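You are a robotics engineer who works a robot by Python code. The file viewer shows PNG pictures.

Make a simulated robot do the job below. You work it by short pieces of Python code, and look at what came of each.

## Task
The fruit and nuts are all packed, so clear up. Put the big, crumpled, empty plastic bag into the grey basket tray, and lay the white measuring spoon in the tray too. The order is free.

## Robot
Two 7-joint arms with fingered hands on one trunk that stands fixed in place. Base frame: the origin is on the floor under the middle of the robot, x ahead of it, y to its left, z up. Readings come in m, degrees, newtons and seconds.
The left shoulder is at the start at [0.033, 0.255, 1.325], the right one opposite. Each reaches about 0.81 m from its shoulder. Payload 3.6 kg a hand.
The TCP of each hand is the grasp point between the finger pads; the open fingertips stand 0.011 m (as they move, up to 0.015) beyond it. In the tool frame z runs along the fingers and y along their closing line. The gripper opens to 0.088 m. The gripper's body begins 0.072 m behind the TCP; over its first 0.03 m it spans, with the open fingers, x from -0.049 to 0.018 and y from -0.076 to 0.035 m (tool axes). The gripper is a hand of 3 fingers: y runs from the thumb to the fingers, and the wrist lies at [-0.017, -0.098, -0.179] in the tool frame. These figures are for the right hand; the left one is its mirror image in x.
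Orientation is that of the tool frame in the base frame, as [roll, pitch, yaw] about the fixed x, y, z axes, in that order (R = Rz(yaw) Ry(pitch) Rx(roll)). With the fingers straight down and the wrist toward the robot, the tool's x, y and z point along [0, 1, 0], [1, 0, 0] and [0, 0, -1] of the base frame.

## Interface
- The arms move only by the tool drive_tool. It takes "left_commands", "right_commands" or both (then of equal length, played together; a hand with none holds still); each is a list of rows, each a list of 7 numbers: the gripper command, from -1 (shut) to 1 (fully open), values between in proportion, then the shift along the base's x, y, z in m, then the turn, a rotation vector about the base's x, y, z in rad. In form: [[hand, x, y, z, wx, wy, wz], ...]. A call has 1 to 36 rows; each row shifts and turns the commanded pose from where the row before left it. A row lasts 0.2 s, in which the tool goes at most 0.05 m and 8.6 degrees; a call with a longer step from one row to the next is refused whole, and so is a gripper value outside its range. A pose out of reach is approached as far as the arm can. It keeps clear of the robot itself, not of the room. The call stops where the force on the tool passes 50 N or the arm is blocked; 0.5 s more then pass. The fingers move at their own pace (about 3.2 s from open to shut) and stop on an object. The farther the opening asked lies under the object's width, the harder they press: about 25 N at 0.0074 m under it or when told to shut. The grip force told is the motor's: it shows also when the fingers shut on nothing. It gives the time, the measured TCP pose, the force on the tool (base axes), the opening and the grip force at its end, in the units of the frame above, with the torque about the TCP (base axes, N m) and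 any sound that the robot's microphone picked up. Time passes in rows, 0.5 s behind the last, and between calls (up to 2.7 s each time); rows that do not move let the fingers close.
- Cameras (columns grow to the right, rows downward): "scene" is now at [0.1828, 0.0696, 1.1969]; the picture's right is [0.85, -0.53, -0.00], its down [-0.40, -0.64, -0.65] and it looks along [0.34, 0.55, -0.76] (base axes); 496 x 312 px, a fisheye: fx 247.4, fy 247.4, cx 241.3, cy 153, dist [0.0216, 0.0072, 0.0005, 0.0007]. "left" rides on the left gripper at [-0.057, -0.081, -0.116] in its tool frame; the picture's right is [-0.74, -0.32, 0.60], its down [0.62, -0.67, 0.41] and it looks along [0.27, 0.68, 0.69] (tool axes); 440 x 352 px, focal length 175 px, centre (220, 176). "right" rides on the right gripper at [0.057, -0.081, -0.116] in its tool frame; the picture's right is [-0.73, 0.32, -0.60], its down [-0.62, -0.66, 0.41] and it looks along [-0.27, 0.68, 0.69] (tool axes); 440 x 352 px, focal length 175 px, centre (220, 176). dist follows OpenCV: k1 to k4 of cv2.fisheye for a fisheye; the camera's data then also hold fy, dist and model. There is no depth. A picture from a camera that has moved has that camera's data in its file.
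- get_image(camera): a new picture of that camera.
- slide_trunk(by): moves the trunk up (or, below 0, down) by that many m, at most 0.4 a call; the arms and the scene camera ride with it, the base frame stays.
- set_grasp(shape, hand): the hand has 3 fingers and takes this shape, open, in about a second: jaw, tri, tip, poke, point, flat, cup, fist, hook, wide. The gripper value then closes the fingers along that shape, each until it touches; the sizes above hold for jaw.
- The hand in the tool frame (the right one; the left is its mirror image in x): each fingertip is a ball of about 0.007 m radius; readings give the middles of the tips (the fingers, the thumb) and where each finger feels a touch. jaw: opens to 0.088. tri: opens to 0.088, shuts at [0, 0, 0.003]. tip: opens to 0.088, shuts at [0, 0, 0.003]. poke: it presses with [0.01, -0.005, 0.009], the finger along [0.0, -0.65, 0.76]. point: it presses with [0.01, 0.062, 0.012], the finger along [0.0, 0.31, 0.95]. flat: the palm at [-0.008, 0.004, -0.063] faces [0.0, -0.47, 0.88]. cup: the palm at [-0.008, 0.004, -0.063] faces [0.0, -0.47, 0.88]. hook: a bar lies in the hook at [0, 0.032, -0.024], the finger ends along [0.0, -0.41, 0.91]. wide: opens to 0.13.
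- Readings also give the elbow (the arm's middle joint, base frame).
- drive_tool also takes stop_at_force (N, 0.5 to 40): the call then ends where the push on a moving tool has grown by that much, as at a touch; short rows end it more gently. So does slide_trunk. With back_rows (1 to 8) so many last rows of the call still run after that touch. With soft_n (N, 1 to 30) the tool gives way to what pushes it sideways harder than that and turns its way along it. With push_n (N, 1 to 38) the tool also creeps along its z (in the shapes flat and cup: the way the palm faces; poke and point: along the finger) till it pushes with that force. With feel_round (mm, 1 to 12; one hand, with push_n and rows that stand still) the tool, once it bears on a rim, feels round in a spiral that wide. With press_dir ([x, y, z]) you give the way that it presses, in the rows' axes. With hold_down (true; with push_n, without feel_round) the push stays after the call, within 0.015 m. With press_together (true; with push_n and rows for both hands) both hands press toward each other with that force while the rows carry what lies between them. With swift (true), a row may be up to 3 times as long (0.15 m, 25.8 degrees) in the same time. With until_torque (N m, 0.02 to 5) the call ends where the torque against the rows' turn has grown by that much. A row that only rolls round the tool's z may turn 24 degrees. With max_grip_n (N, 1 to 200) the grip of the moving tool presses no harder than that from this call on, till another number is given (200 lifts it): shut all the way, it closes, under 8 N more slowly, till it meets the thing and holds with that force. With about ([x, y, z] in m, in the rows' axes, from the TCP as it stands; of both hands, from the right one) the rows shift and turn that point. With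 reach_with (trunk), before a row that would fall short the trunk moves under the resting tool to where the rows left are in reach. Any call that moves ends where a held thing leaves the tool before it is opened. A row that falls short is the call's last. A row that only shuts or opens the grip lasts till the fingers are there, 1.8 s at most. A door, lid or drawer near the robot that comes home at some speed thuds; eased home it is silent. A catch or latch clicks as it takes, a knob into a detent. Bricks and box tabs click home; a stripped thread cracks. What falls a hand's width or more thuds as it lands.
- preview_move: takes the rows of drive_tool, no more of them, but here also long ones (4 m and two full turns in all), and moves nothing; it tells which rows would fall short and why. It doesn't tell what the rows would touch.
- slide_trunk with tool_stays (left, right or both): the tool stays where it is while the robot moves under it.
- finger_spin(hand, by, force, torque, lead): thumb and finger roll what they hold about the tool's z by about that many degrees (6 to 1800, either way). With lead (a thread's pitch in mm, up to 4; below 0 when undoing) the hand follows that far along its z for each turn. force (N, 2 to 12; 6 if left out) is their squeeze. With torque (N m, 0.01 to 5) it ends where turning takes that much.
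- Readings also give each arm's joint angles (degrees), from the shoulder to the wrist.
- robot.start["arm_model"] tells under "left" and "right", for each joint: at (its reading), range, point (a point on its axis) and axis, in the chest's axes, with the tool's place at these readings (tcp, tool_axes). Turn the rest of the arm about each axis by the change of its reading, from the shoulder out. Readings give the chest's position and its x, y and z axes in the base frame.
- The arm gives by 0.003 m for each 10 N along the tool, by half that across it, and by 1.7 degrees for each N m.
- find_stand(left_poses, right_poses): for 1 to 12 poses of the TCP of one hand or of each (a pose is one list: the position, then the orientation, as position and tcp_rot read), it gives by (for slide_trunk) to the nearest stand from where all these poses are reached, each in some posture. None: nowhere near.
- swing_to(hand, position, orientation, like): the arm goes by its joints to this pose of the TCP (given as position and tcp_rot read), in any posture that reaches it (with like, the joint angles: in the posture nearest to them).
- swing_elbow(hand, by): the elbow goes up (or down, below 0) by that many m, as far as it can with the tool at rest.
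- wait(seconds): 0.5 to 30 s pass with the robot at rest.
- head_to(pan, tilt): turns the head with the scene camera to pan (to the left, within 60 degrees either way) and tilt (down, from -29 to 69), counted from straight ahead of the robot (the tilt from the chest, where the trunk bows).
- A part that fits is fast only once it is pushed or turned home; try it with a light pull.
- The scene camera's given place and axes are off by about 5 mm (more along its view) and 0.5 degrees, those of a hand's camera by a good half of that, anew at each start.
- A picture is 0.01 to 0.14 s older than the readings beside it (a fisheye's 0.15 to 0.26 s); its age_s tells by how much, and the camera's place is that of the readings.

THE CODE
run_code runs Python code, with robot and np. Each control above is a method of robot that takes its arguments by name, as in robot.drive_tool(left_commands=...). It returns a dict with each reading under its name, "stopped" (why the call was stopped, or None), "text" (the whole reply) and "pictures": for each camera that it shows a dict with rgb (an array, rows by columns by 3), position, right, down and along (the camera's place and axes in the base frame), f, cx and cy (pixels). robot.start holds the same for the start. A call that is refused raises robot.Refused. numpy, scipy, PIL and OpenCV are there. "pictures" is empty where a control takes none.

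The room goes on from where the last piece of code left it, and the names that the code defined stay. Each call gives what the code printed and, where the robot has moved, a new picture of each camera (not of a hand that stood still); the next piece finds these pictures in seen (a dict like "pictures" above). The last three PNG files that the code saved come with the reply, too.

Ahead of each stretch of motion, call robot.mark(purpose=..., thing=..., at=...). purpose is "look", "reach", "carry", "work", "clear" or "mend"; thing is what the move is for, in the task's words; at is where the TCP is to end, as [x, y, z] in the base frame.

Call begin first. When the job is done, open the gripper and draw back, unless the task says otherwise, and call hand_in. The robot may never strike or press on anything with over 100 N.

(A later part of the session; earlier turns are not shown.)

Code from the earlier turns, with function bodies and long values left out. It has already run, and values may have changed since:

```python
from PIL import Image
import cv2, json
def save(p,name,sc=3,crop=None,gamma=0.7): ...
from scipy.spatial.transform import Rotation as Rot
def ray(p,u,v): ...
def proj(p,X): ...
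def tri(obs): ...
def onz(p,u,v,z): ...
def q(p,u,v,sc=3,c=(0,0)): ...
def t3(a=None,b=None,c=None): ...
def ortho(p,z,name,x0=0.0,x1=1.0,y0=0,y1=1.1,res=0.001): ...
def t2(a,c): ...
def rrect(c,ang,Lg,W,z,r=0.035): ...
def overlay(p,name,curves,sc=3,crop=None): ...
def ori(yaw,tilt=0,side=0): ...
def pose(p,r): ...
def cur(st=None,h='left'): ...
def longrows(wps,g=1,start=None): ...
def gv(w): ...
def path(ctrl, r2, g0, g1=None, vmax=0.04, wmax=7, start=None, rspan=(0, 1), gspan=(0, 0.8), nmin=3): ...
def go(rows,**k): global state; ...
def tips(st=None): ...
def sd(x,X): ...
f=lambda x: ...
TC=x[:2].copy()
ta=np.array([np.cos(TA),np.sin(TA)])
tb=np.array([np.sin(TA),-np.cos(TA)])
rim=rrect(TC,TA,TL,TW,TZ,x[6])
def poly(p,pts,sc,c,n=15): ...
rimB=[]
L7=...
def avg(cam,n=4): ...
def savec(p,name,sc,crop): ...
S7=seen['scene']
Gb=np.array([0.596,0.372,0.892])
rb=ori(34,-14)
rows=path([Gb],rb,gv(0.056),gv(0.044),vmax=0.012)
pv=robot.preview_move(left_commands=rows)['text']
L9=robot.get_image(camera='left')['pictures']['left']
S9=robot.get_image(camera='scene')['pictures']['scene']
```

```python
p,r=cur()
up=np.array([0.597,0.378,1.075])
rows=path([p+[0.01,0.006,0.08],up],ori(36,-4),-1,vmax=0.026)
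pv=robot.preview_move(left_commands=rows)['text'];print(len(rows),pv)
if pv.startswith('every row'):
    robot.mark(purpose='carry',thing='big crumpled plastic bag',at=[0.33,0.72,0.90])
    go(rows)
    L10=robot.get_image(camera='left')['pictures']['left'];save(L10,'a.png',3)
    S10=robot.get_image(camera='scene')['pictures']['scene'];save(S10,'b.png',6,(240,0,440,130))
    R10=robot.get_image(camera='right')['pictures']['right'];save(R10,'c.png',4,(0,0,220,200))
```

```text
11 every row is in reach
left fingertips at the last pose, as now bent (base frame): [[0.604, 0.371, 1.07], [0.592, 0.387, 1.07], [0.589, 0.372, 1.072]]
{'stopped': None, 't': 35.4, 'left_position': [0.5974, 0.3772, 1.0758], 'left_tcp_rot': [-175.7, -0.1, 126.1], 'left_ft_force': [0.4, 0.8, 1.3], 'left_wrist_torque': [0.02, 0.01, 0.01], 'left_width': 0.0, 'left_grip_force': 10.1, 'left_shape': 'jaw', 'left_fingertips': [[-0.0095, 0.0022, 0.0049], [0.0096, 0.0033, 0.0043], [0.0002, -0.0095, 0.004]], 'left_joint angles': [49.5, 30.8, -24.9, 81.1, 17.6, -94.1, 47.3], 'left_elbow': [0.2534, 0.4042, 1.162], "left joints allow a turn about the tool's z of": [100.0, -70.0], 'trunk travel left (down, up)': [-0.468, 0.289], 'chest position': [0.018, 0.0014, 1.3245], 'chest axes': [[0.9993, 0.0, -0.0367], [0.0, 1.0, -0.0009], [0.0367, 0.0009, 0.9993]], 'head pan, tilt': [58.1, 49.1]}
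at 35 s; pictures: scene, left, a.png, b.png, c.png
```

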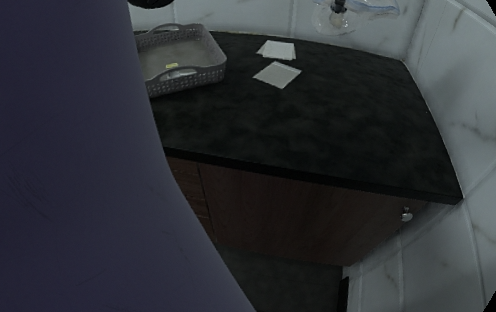

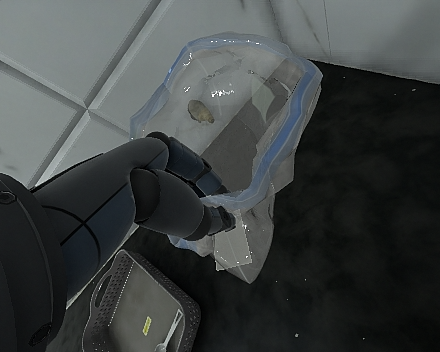

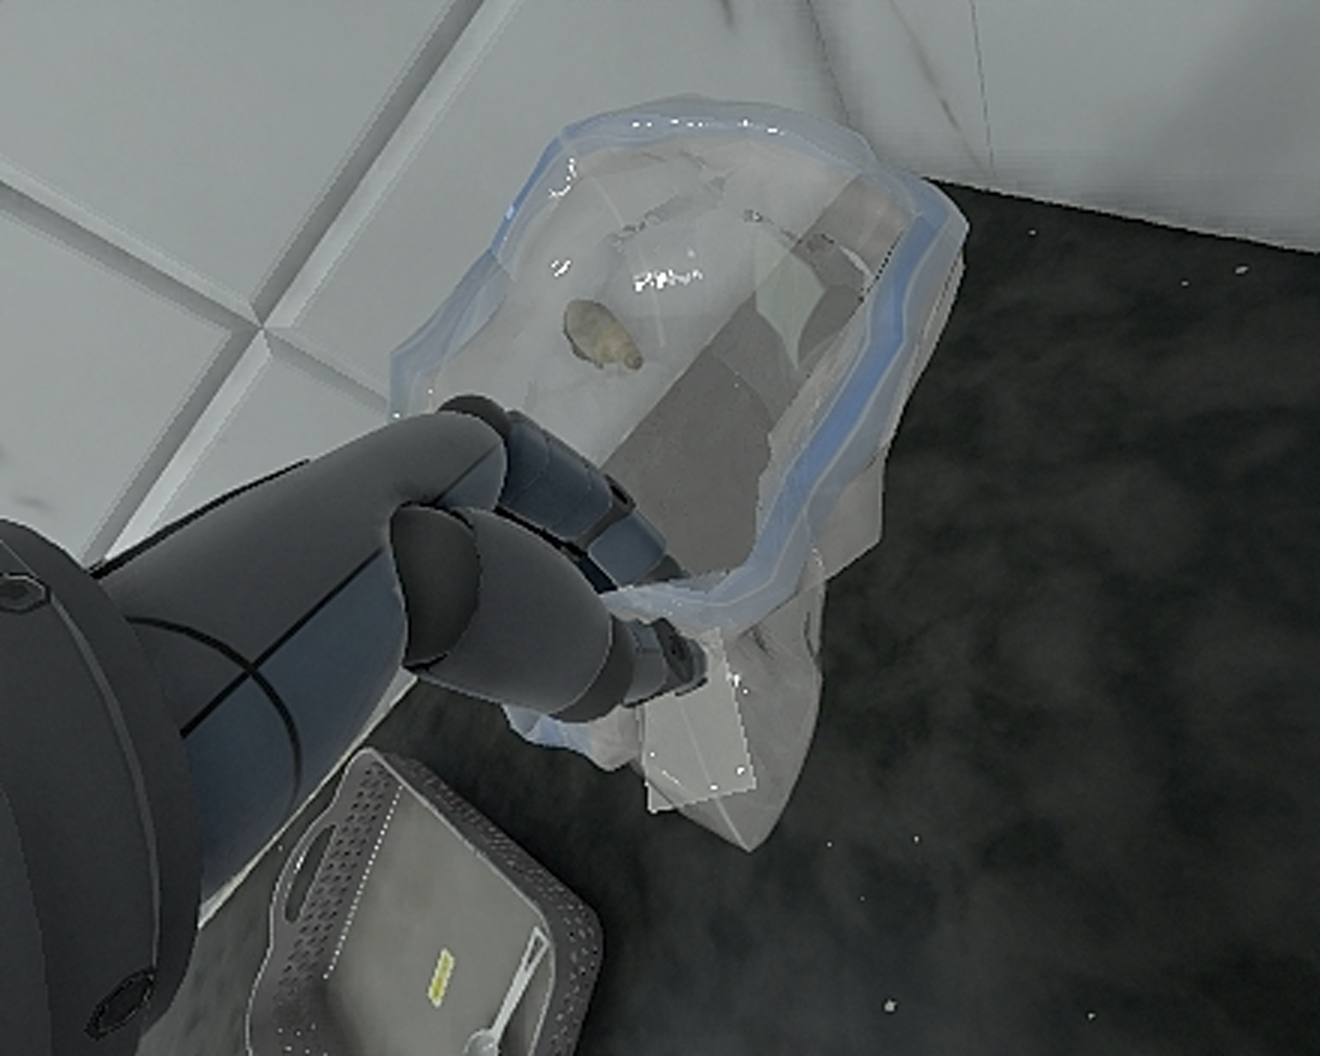

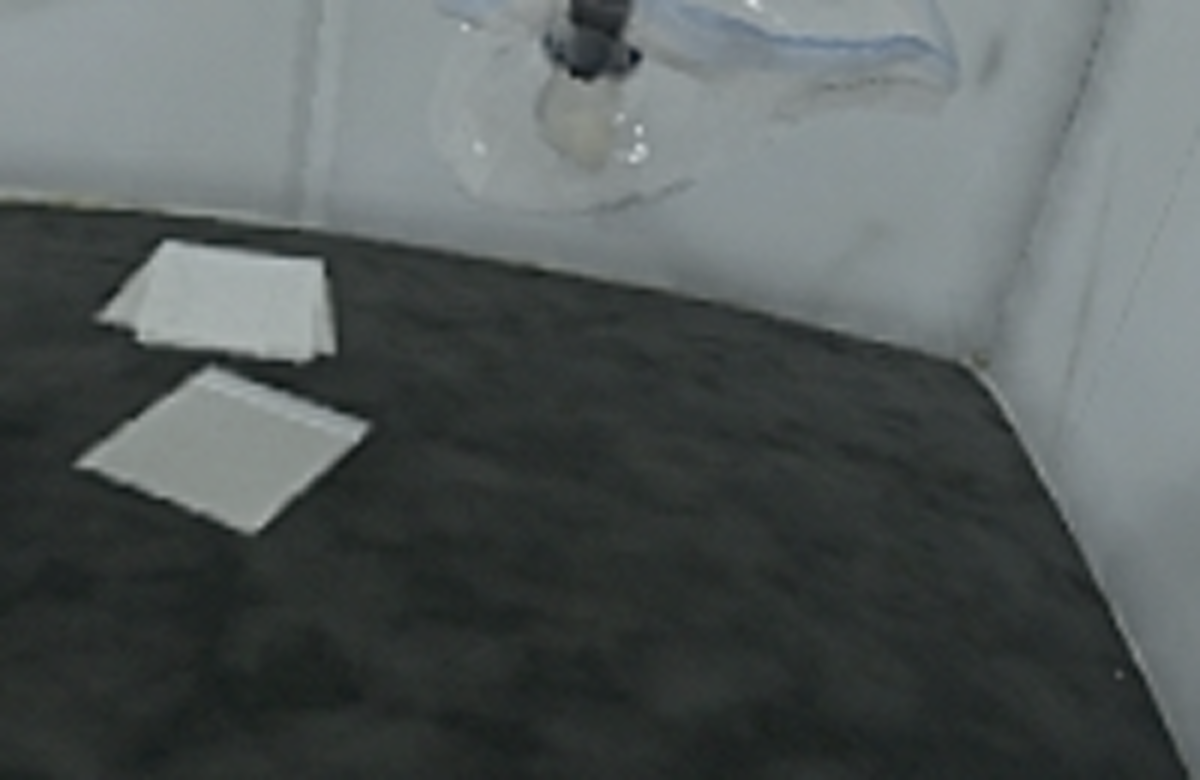

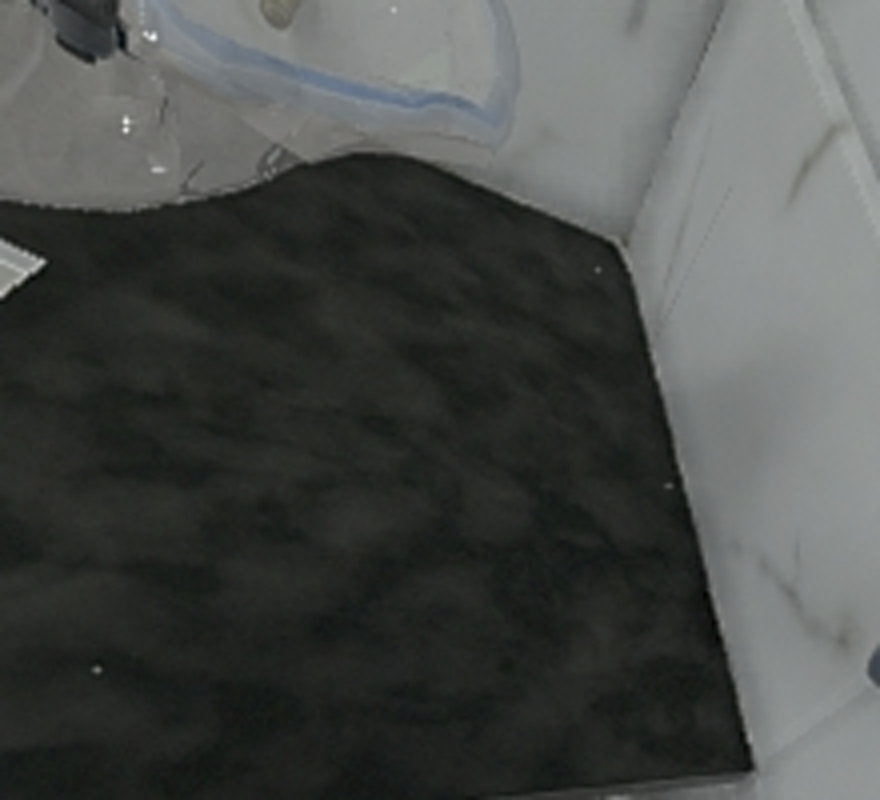

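```python
c9=(90,0);cs9=(290,20)
print('right corner',tri([q(L9,865,270,4,c9),q(S9,860,630,10,cs9)]))
print('toe',tri([q(L9,640,1135,4,c9),q(S9,140,870,10,cs9)]))
print('back right',tri([q(L9,372,165,4,c9),q(S9,690,315,10,cs9)]))
print('front left',tri([q(L9,370,985,4,c9),q(S9,160,580,10,cs9)]))
out=[onz(*q(L9,u,v,4,c9),z) for u,v,z in[(640,1135,.847),(735,905,.85),(805,712,.878),(918,325,.895),(915,280,.905),(770,165,.91),(660,130,.915),(540,118,.918),(372,165,.92),(280,325,.915),(145,478,.92),(150,560,.91),(325,975,.895),(455,1030,.885)]]
out.append(onz(*q(S9,95,410,10,cs9),0.89));out.append(onz(*q(S9,145,310,10,cs9),0.905))
out=np.array(out);print(out)
G9=np.array([0.5953,0.3732,0.8914]);rel=out-G9
for dy in range(10,56,5):
    w=Rot.from_euler('z',dy,degrees=True).apply(rel)[:,:2];A=w@ta;B=w@tb
    print(dy+34,'a',A.min().round(3),A.max().round(3),'b',B.min().round(3),B.max().round(3),'toe',A[0].round(3),B[0].round(3),'foot',A[1].round(3),B[1].round(3))
```

```text
right corner (array([0.6945, 0.2962, 0.9136]), [0.0035, 0.0035])
toe (array([0.5323, 0.3636, 0.8547]), [0.0003, 0.0003])
back right (array([0.714 , 0.3746, 0.9563]), [0.0003, 0.0003])
front left (array([0.5652, 0.4044, 0.902 ]), [0.0021, 0.0021])
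[[0.5297 0.367  0.847 ]
 [0.584  0.3412 0.85  ]
 [0.6226 0.3184 0.878 ]
 [0.6914 0.291  0.895 ]
 [0.6928 0.291  0.905 ]
 [0.7277 0.3128 0.91  ]
 [0.7451 0.3337 0.915 ]
 [0.7647 0.3623 0.918 ]
 [0.7817 0.4158 0.92  ]
 [0.7482 0.4532 0.915 ]
 [0.7076 0.5021 0.92  ]
 [0.6852 0.5089 0.91  ]
 [0.5645 0.4279 0.895 ]
 [0.5547 0.3961 0.885 ]
 [0.6248 0.4881 0.89  ]
 [0.6581 0.5066 0.905 ]]
44 a -0.04 0.162 b -0.058 0.16 toe -0.031 -0.058 foot -0.034 0.002
49 a -0.036 0.166 b -0.055 0.155 toe -0.036 -0.055 foot -0.034 0.005
54 a -0.041 0.169 b -0.056 0.148 toe -0.041 -0.052 foot -0.033 0.008
59 a -0.045 0.171 b -0.058 0.143 toe -0.045 -0.048 foot -0.032 0.011
64 a -0.049 0.171 b -0.06 0.138 toe -0.049 -0.044 foot -0.031 0.013
69 a -0.053 0.17 b -0.065 0.134 toe -0.053 -0.039 foot -0.03 0.016
74 a -0.056 0.174 b -0.074 0.128 toe -0.056 -0.035 foot -0.028 0.019
79 a -0.059 0.18 b -0.081 0.122 toe -0.059 -0.03 foot -0.027 0.021
84 a -0.061 0.185 b -0.09 0.118 toe -0.061 -0.024 foot -0.025 0.023
89 a -0.063 0.189 b -0.1 0.113 toe -0.063 -0.019 foot -0.023 0.025
at 35 s; pictures: none, as the robot has not moved
```

```python
Pb=np.r_[TC+ta*(-0.025)+tb*(-0.039),0.8955];rp=ori(65,-14)
p,r=cur();hov=Pb+[0,0,0.08]
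rows=path([[0.48,0.53,1.075],Pb+[0.005,-0.01,0.18],Pb+[0,0,0.14],hov],rp,-1,vmax=0.035,rspan=(0.0,0.92))
print(p+np.cumsum(np.array(rows)[:,1:4],0))
pv=robot.preview_move(left_commands=rows+[[-1,0,0,-0.085,0,0,0]])['text'];print(len(rows),pv)
if pv.startswith('every row'):
    robot.mark(purpose='carry',thing='big crumpled plastic bag',at=list(map(float,Pb)))
    go(rows)
    p,r=cur();held=p+(r*ori(34,-14).inv()).apply(rel)
    L11=robot.get_image(camera='left')['pictures']['left'];overlay(L11,'a.png',[rim,held[:12]],3)
    S11=robot.get_image(camera='scene')['pictures']['scene'];overlay(S11,'b.png',[rim,held[:12]],9,(120,0,245,105))
```

```text
[[0.5958 0.3793 1.0758]
 [0.5909 0.3856 1.0758]
 [0.5827 0.3961 1.0757]
 [0.5712 0.4107 1.0756]
 [0.5562 0.4293 1.0755]
 [0.5378 0.4519 1.0752]
 [0.5164 0.4777 1.0748]
 [0.4949 0.5033 1.0741]
 [0.4732 0.5288 1.0731]
 [0.4514 0.5541 1.0716]
 [0.4295 0.5793 1.0696]
 [0.4075 0.6044 1.0667]
 [0.3856 0.6294 1.0625]
 [0.3638 0.6541 1.0566]
 [0.3425 0.6781 1.0473]
 [0.3254 0.6976 1.034 ]
 [0.3147 0.7098 1.0167]
 [0.3107 0.7147 0.9993]
 [0.3098 0.7159 0.9861]
 [0.3097 0.716  0.9782]
 [0.3097 0.716  0.9755]]
21 every row is in reach
left fingertips at the last pose, as now bent (base frame): [[0.319, 0.713, 0.885], [0.301, 0.722, 0.885], [0.305, 0.707, 0.888]]
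{'stopped': None, 't': 39.9, 'left_position': [0.3088, 0.7155, 0.9737], 'left_tcp_rot': [-166.4, 0.1, 155.0], 'left_ft_force': [-0.1, 0.1, 0.2], 'left_wrist_torque': [-0.02, -0.01, 0.02], 'left_width': 0.0, 'left_grip_force': 9.8, 'left_shape': 'jaw', 'left_fingertips': [[-0.0095, 0.0022, 0.0049], [0.0096, 0.0033, 0.0043], [0.0002, -0.0095, 0.004]], 'left_joint angles': [-8.7, 54.3, 31.5, 77.6, 37.8, -78.4, 37.0], 'left_elbow': [0.0252, 0.5158, 1.1561], "left joints allow a turn about the tool's z of": [70.0, -80.0], 'trunk travel left (down, up)': [-0.468, 0.289], 'chest position': [0.0168, 0.0025, 1.326], 'chest axes': [[0.9994, 0.0, -0.0358], [-0.0001, 1.0, -0.0016], [0.0358, 0.0017, 0.9994]], 'head pan, tilt': [58.1, 49.1]}
at 40 s; pictures: scene, left, a.png, b.png
```

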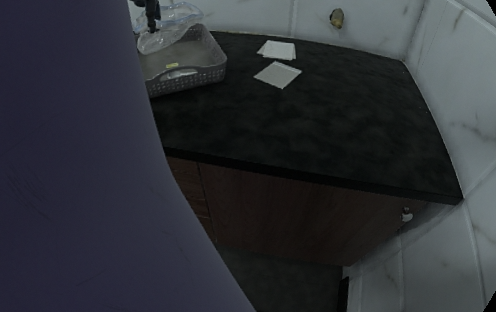

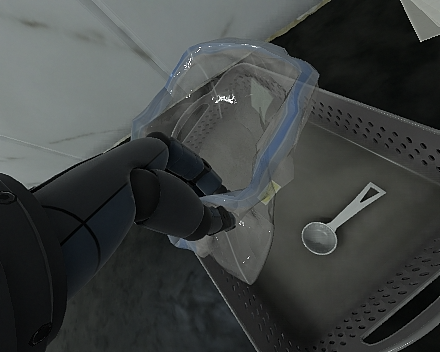

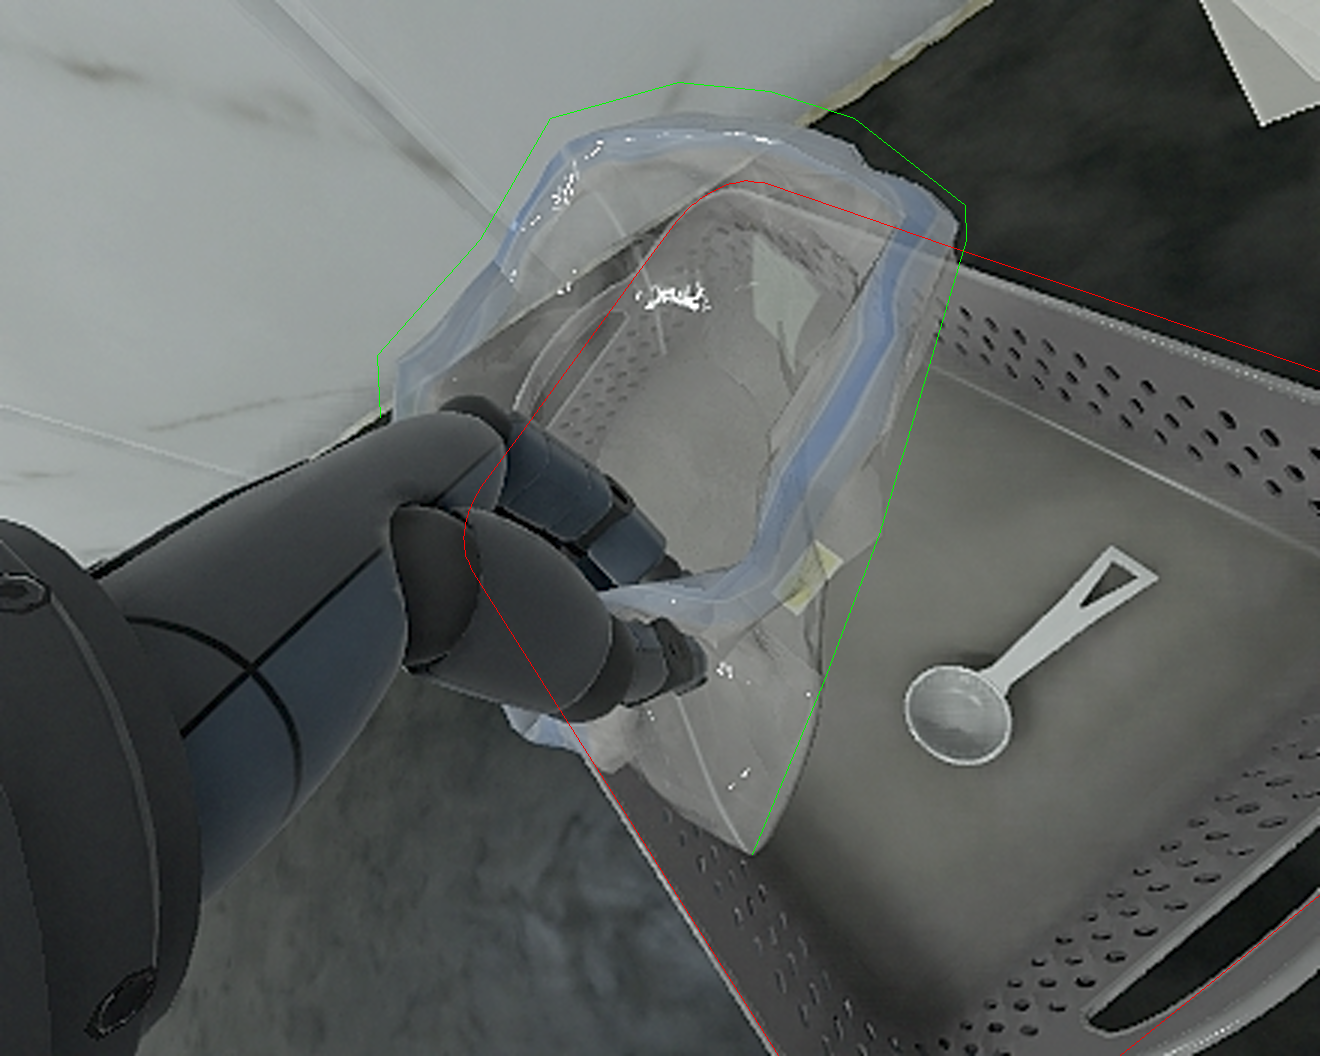

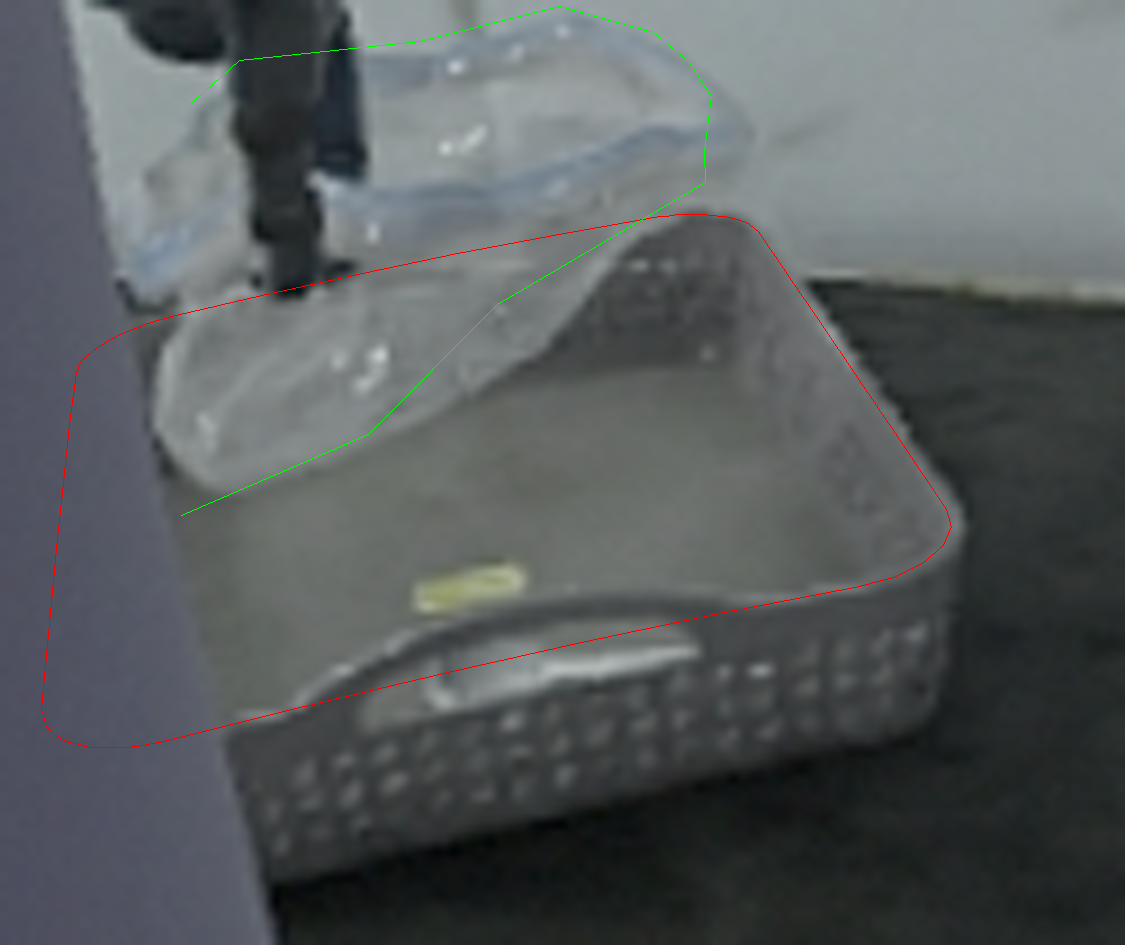

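```python
Pb=np.r_[TC+ta*(-0.030)+tb*(-0.041),0.895]
rows=path([Pb],rp,-1,vmax=0.014)
robot.mark(purpose='carry',thing='big crumpled plastic bag',at=list(map(float,Pb)))
go(rows,stop_at_force=3)
L12=robot.get_image(camera='left')['pictures']['left'];overlay(L12,'a.png',[rim],3)
S12=robot.get_image(camera='scene')['pictures']['scene'];overlay(S12,'b.png',[rim],9,(120,0,245,105))
```

```text
{'stopped': None, 't': 43.7, 'left_position': [0.3063, 0.7137, 0.8949], 'left_tcp_rot': [-165.8, 0.1, 155.1], 'left_ft_force': [-0.9, 0.2, -0.2], 'left_wrist_torque': [0.04, -0.03, -0.02], 'left_width': 0.0, 'left_grip_force': 10.0, 'left_shape': 'jaw', 'left_fingertips': [[-0.0095, 0.0022, 0.0049], [0.0096, 0.0033, 0.0043], [0.0002, -0.0095, 0.004]], 'left_joint angles': [-4.3, 49.4, 24.5, 67.3, 34.3, -67.8, 34.9], 'left_elbow': [0.0396, 0.4975, 1.131], "left joints allow a turn about the tool's z of": [60.0, -70.0], 'trunk travel left (down, up)': [-0.468, 0.289], 'chest position': [0.0168, 0.0024, 1.326], 'chest axes': [[0.9994, -0.0001, -0.0358], [0.0, 1.0, -0.0016], [0.0358, 0.0016, 0.9994]], 'head pan, tilt': [58.1, 49.1]}
at 44 s; pictures: scene, left, a.png, b.png
```

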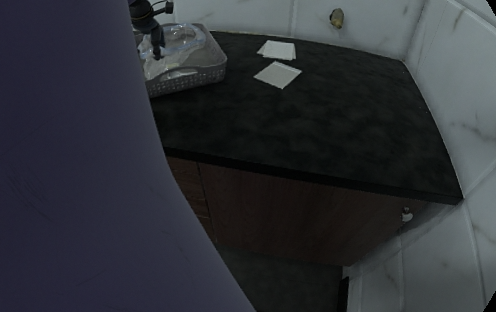

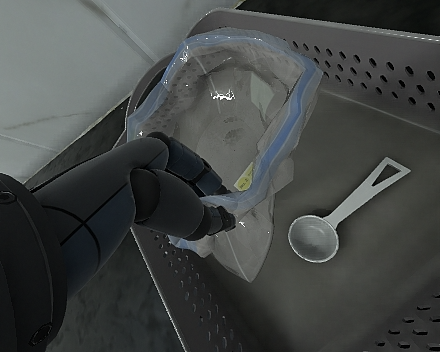

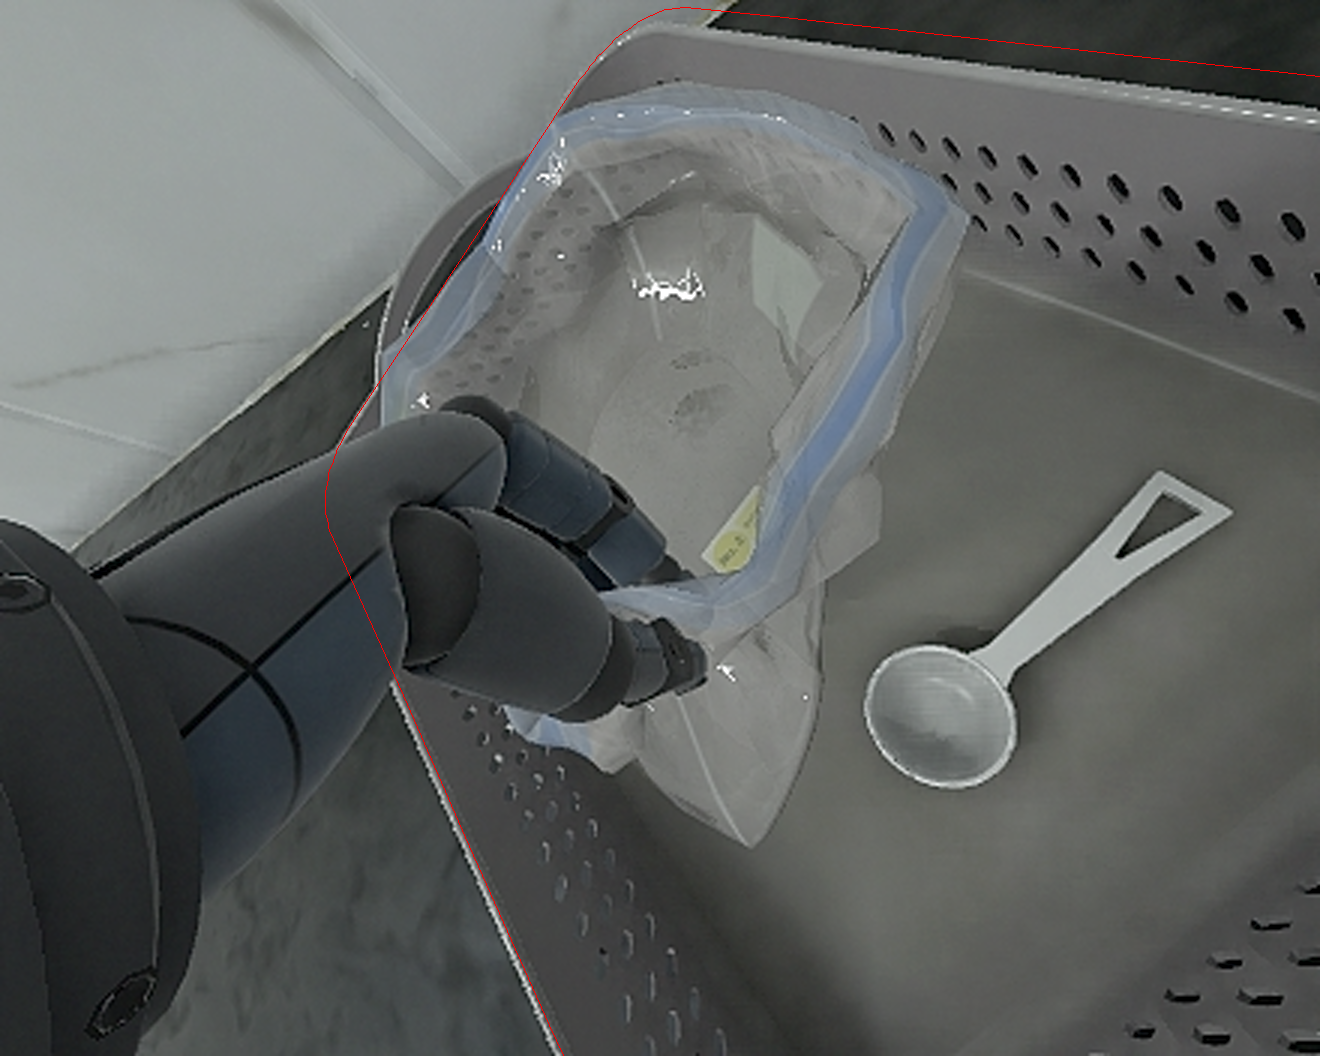

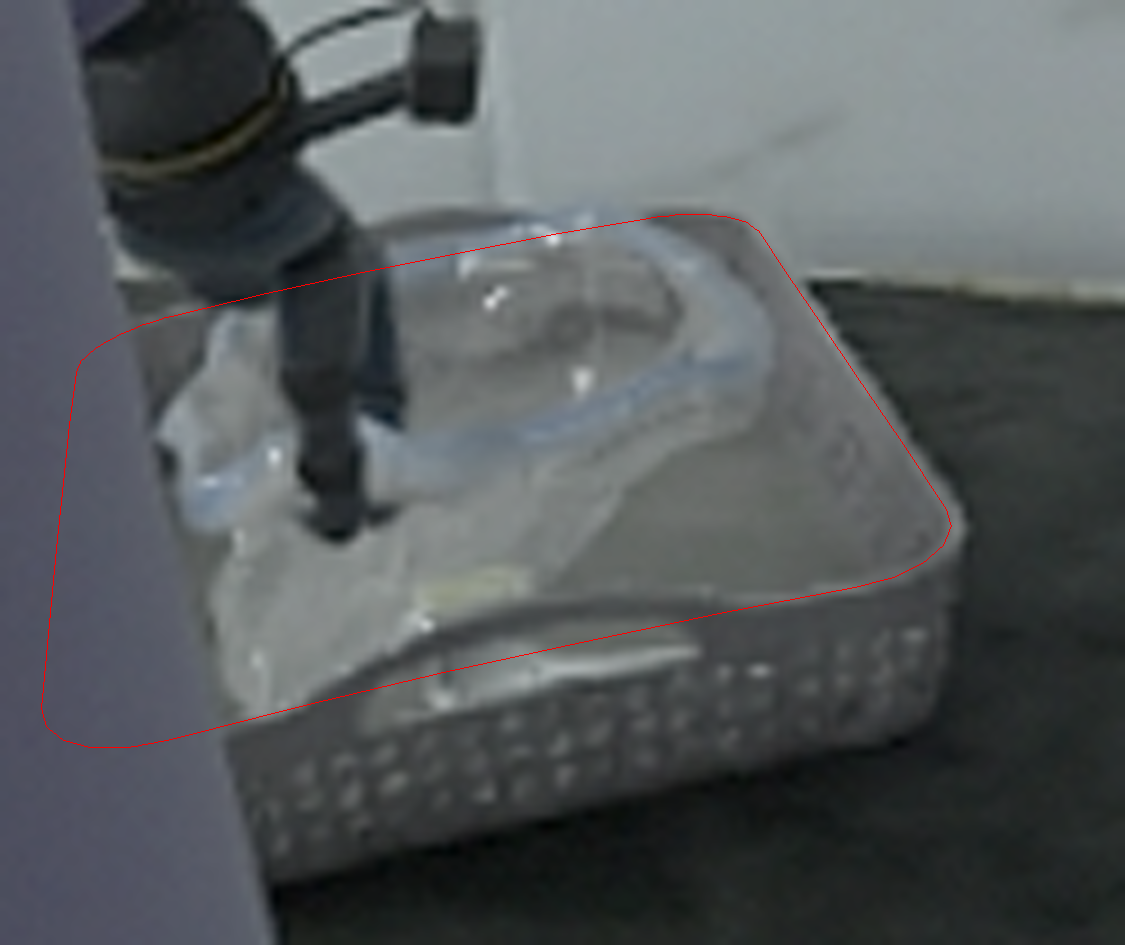

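```python
endp=[0.31,0.66,1.08]
robot.mark(purpose='clear',thing='big crumpled plastic bag',at=endp)
go([[gv(0.06),0,0,0,0,0,0]])
L13=robot.get_image(camera='left')['pictures']['left'];overlay(L13,'a.png',[tips()],3)
S13=robot.get_image(camera='scene')['pictures']['scene'];overlay(S13,'b.png',[tips()],9,(120,0,245,105))
```

```text
{'stopped': None, 't': 44.9, 'left_position': [0.3064, 0.7136, 0.8951], 'left_tcp_rot': [-165.8, 0.1, 155.1], 'left_ft_force': [0.5, -0.9, -0.7], 'left_mean force': [0.02, 0.29, 0.14], 'left_wrist_torque': [-0.03, 0.03, 0.0], 'left_width': 0.059, 'left_grip_force': 0.1, 'left_shape': 'jaw', 'left_fingertips': [[-0.0102, 0.0373, 0.0037], [0.0092, 0.0372, 0.0038], [0.0002, -0.0379, 0.0019]], 'left_joint angles': [-4.3, 49.4, 24.6, 67.3, 34.3, -67.8, 34.9], 'left_elbow': [0.0396, 0.4975, 1.131], "left joints allow a turn about the tool's z of": [60.0, -70.0], 'trunk travel left (down, up)': [-0.468, 0.289], 'chest position': [0.0167, 0.0024, 1.326], 'chest axes': [[0.9994, -0.0001, -0.0358], [0.0, 1.0, -0.0016], [0.0358, 0.0016, 0.9994]], 'head pan, tilt': [58.1, 49.1]}
at 45 s; pictures: scene, left, a.png, b.png
```

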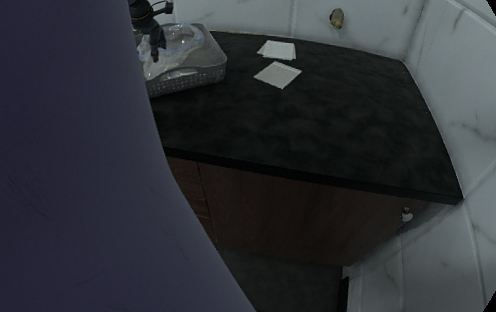

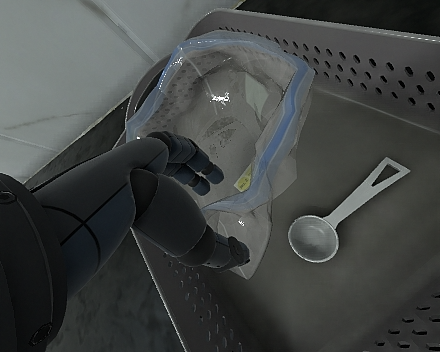

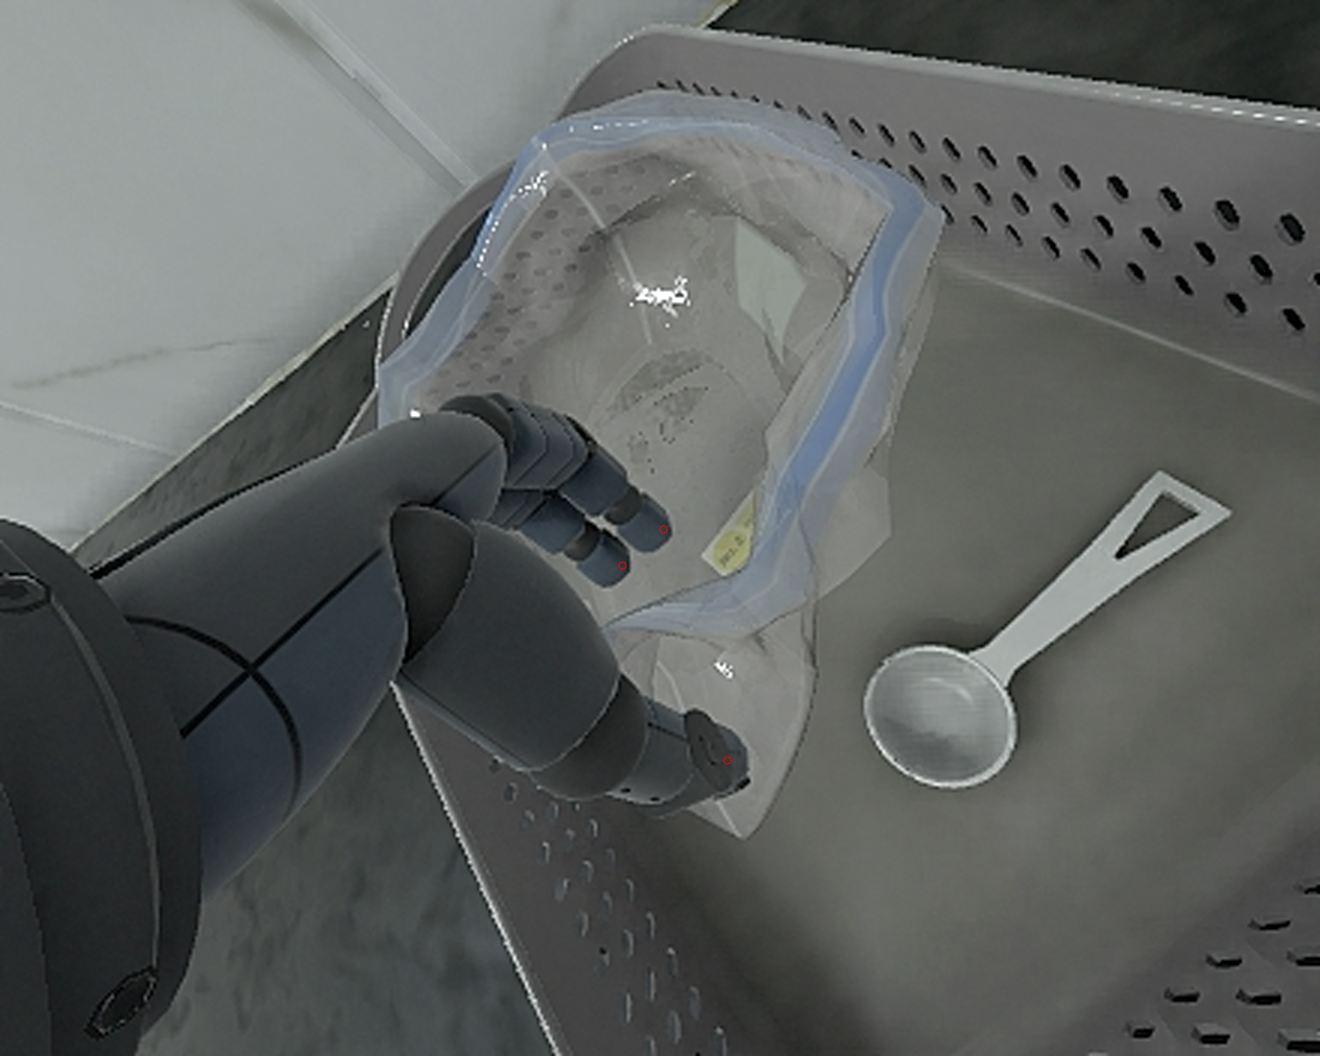

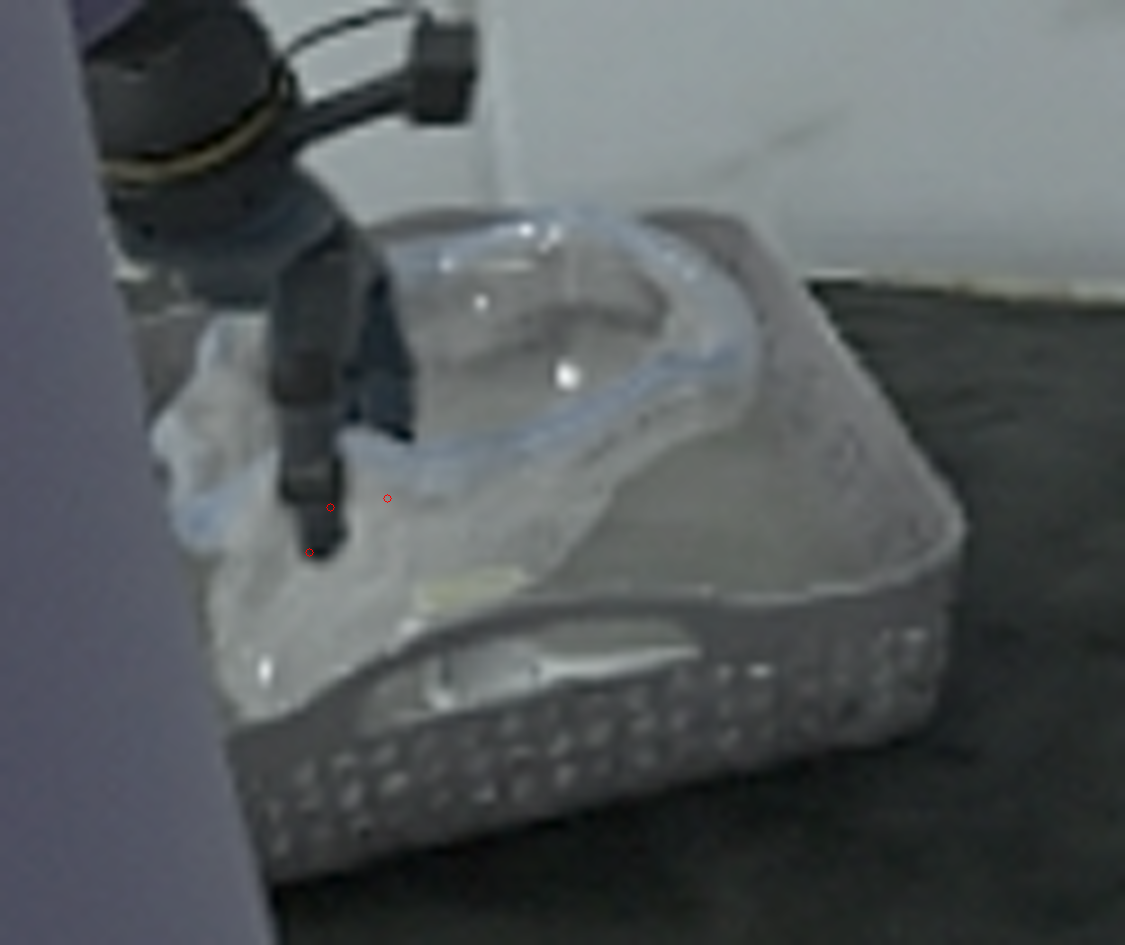

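```python
p,r=cur();zt=r.apply([0,0,1]);endp=np.array([0.24,0.61,1.10])
rows=path([p-zt*0.07,p-zt*0.14,endp],ori(72,0),gv(0.06),1,vmax=0.035,rspan=(0.15,1.0),gspan=(0.25,0.8))
print(p+np.cumsum(np.array(rows)[:,1:4],0))
pv=robot.preview_move(left_commands=rows)['text'];print(len(rows),pv)
if pv.startswith('every row'):
    robot.mark(purpose='clear',thing='big crumpled plastic bag',at=list(map(float,endp)))
    go(rows)
    L14=robot.get_image(camera='left')['pictures']['left'];overlay(L14,'a.png',[rim],3)
    S14=robot.get_image(camera='scene')['pictures']['scene'];overlay(S14,'b.png',[rim],6,(120,0,330,115))
```

```text
[[0.3069 0.7146 0.8994]
 [0.3082 0.7175 0.9124]
 [0.3099 0.7215 0.9343]
 [0.3102 0.7236 0.9654]
 [0.3062 0.7183 0.9967]
 [0.2976 0.705  1.0245]
 [0.2859 0.6861 1.0476]
 [0.2725 0.664  1.0667]
 [0.2586 0.641  1.0825]
 [0.2483 0.6239 1.0926]
 [0.2421 0.6135 1.0982]
 [0.24   0.61   1.1   ]]
12 every row is in reach
left fingertips at the last pose, as now bent (base frame): [[0.262, 0.642, 1.097], [0.243, 0.648, 1.097], [0.229, 0.573, 1.099]]
{'stopped': None, 't': 47.8, 'left_position': [0.2413, 0.6084, 1.1021], 'left_tcp_rot': [-179.8, -0.1, 161.8], 'left_ft_force': [0.0, 0.6, -0.3], 'left_wrist_torque': [-0.02, -0.02, 0.0], 'left_width': 0.0875, 'left_grip_force': 0.1, 'left_shape': 'jaw', 'left_fingertips': [[-0.0093, 0.0505, 0.0031], [0.0106, 0.0511, 0.0033], [0.0003, -0.051, 0.0011]], 'left_joint angles': [-26.2, 43.3, 53.7, 128.7, 27.4, -106.2, 53.8], 'left_elbow': [-0.0487, 0.4875, 1.1308], "left joints allow a turn about the tool's z of": [210.0, -50.0], 'trunk travel left (down, up)': [-0.468, 0.289], 'chest position': [0.0164, 0.0021, 1.3257], 'chest axes': [[0.9994, 0.0, -0.0357], [0.0, 1.0, -0.0014], [0.0357, 0.0014, 0.9994]], 'head pan, tilt':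 [58.1, 49.1]}
at 48 s; pictures: scene, left, a.png, b.png
```

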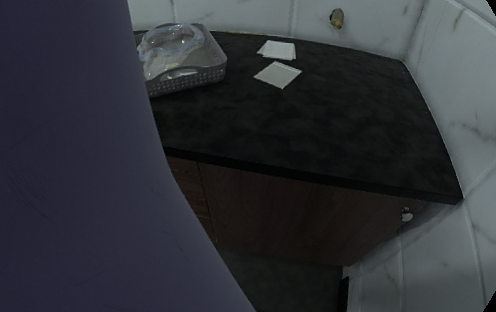

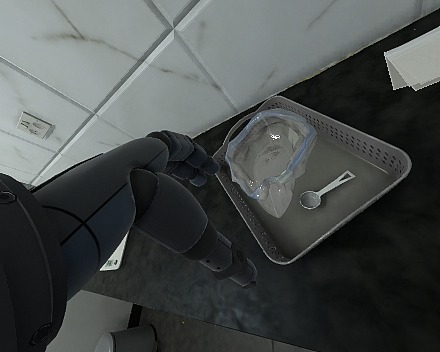

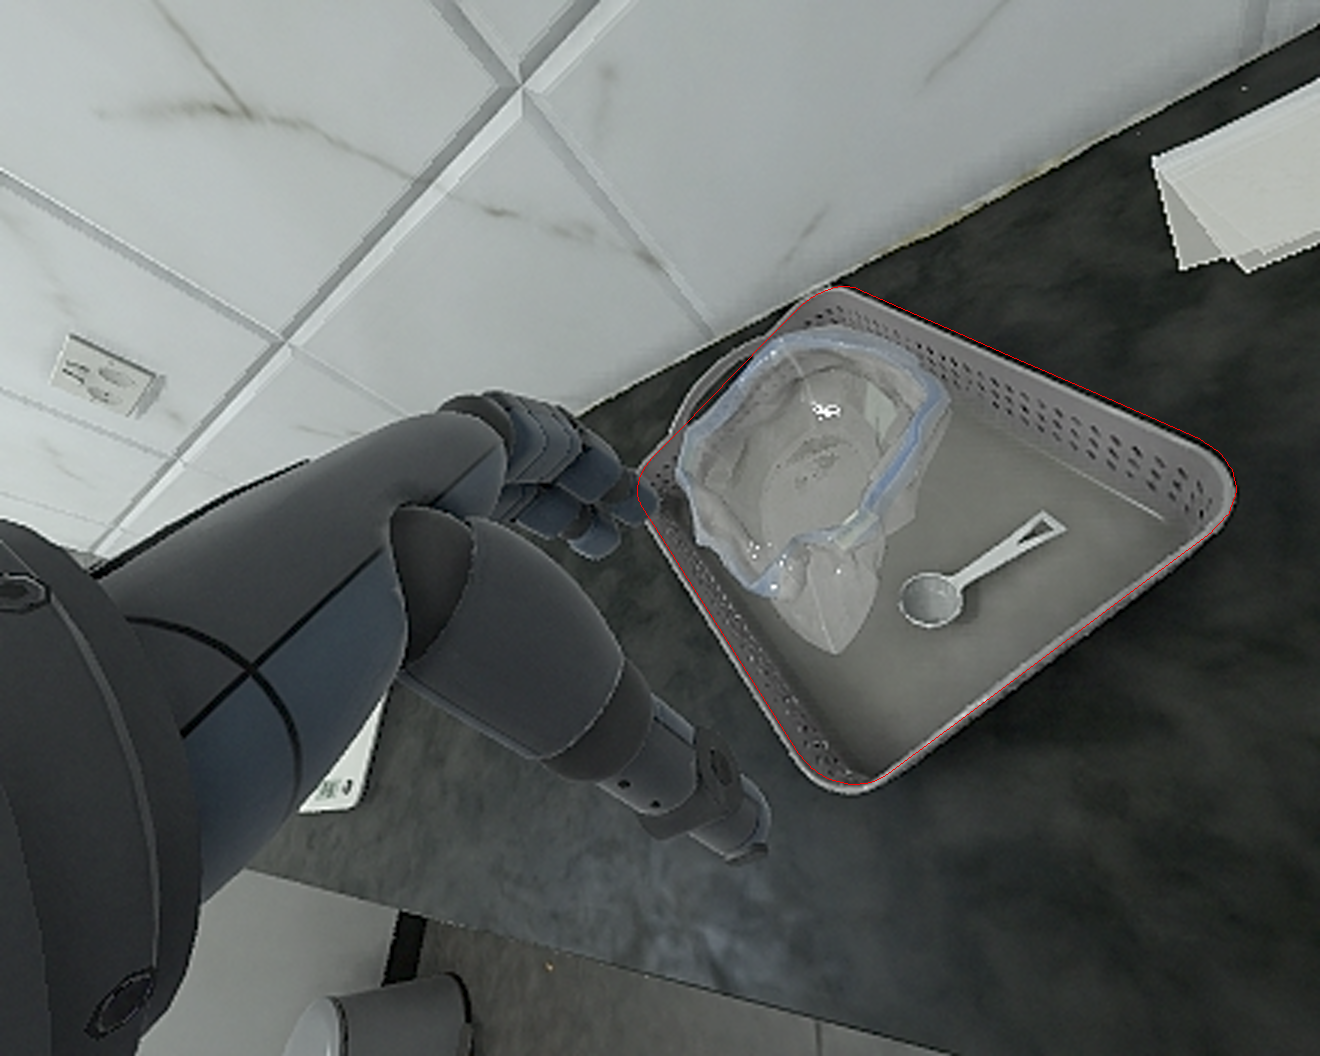

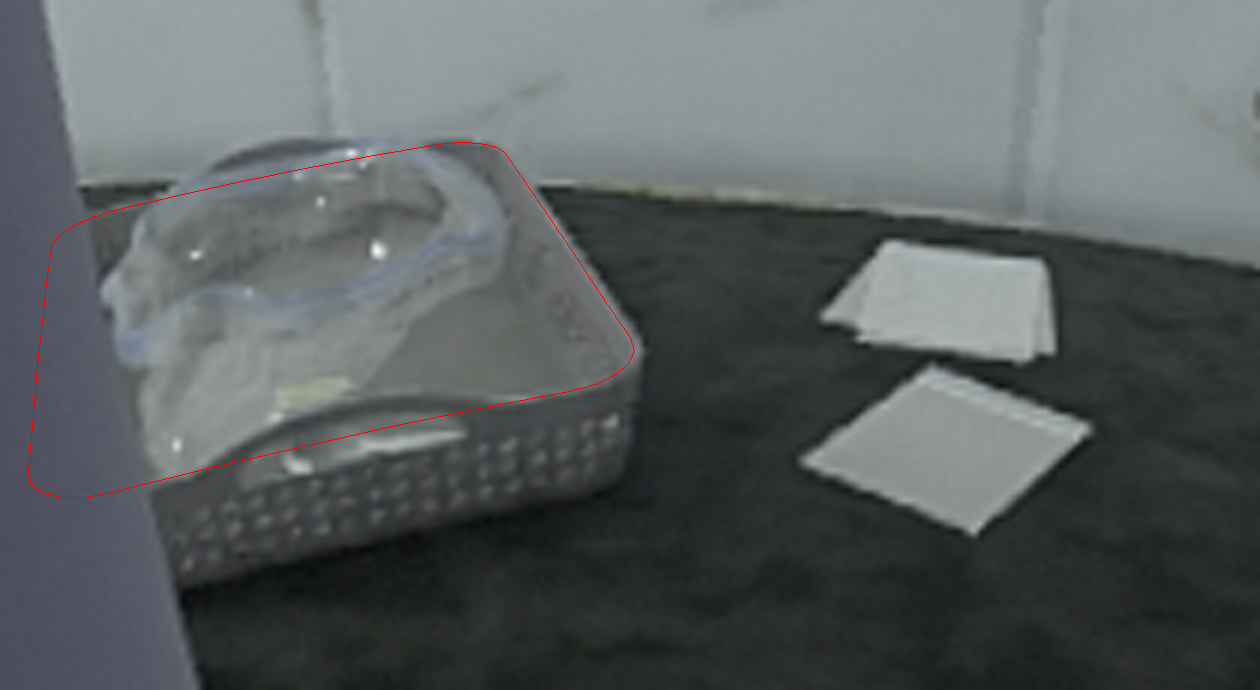

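Request:
hand_in()

```text
Handed in.
```

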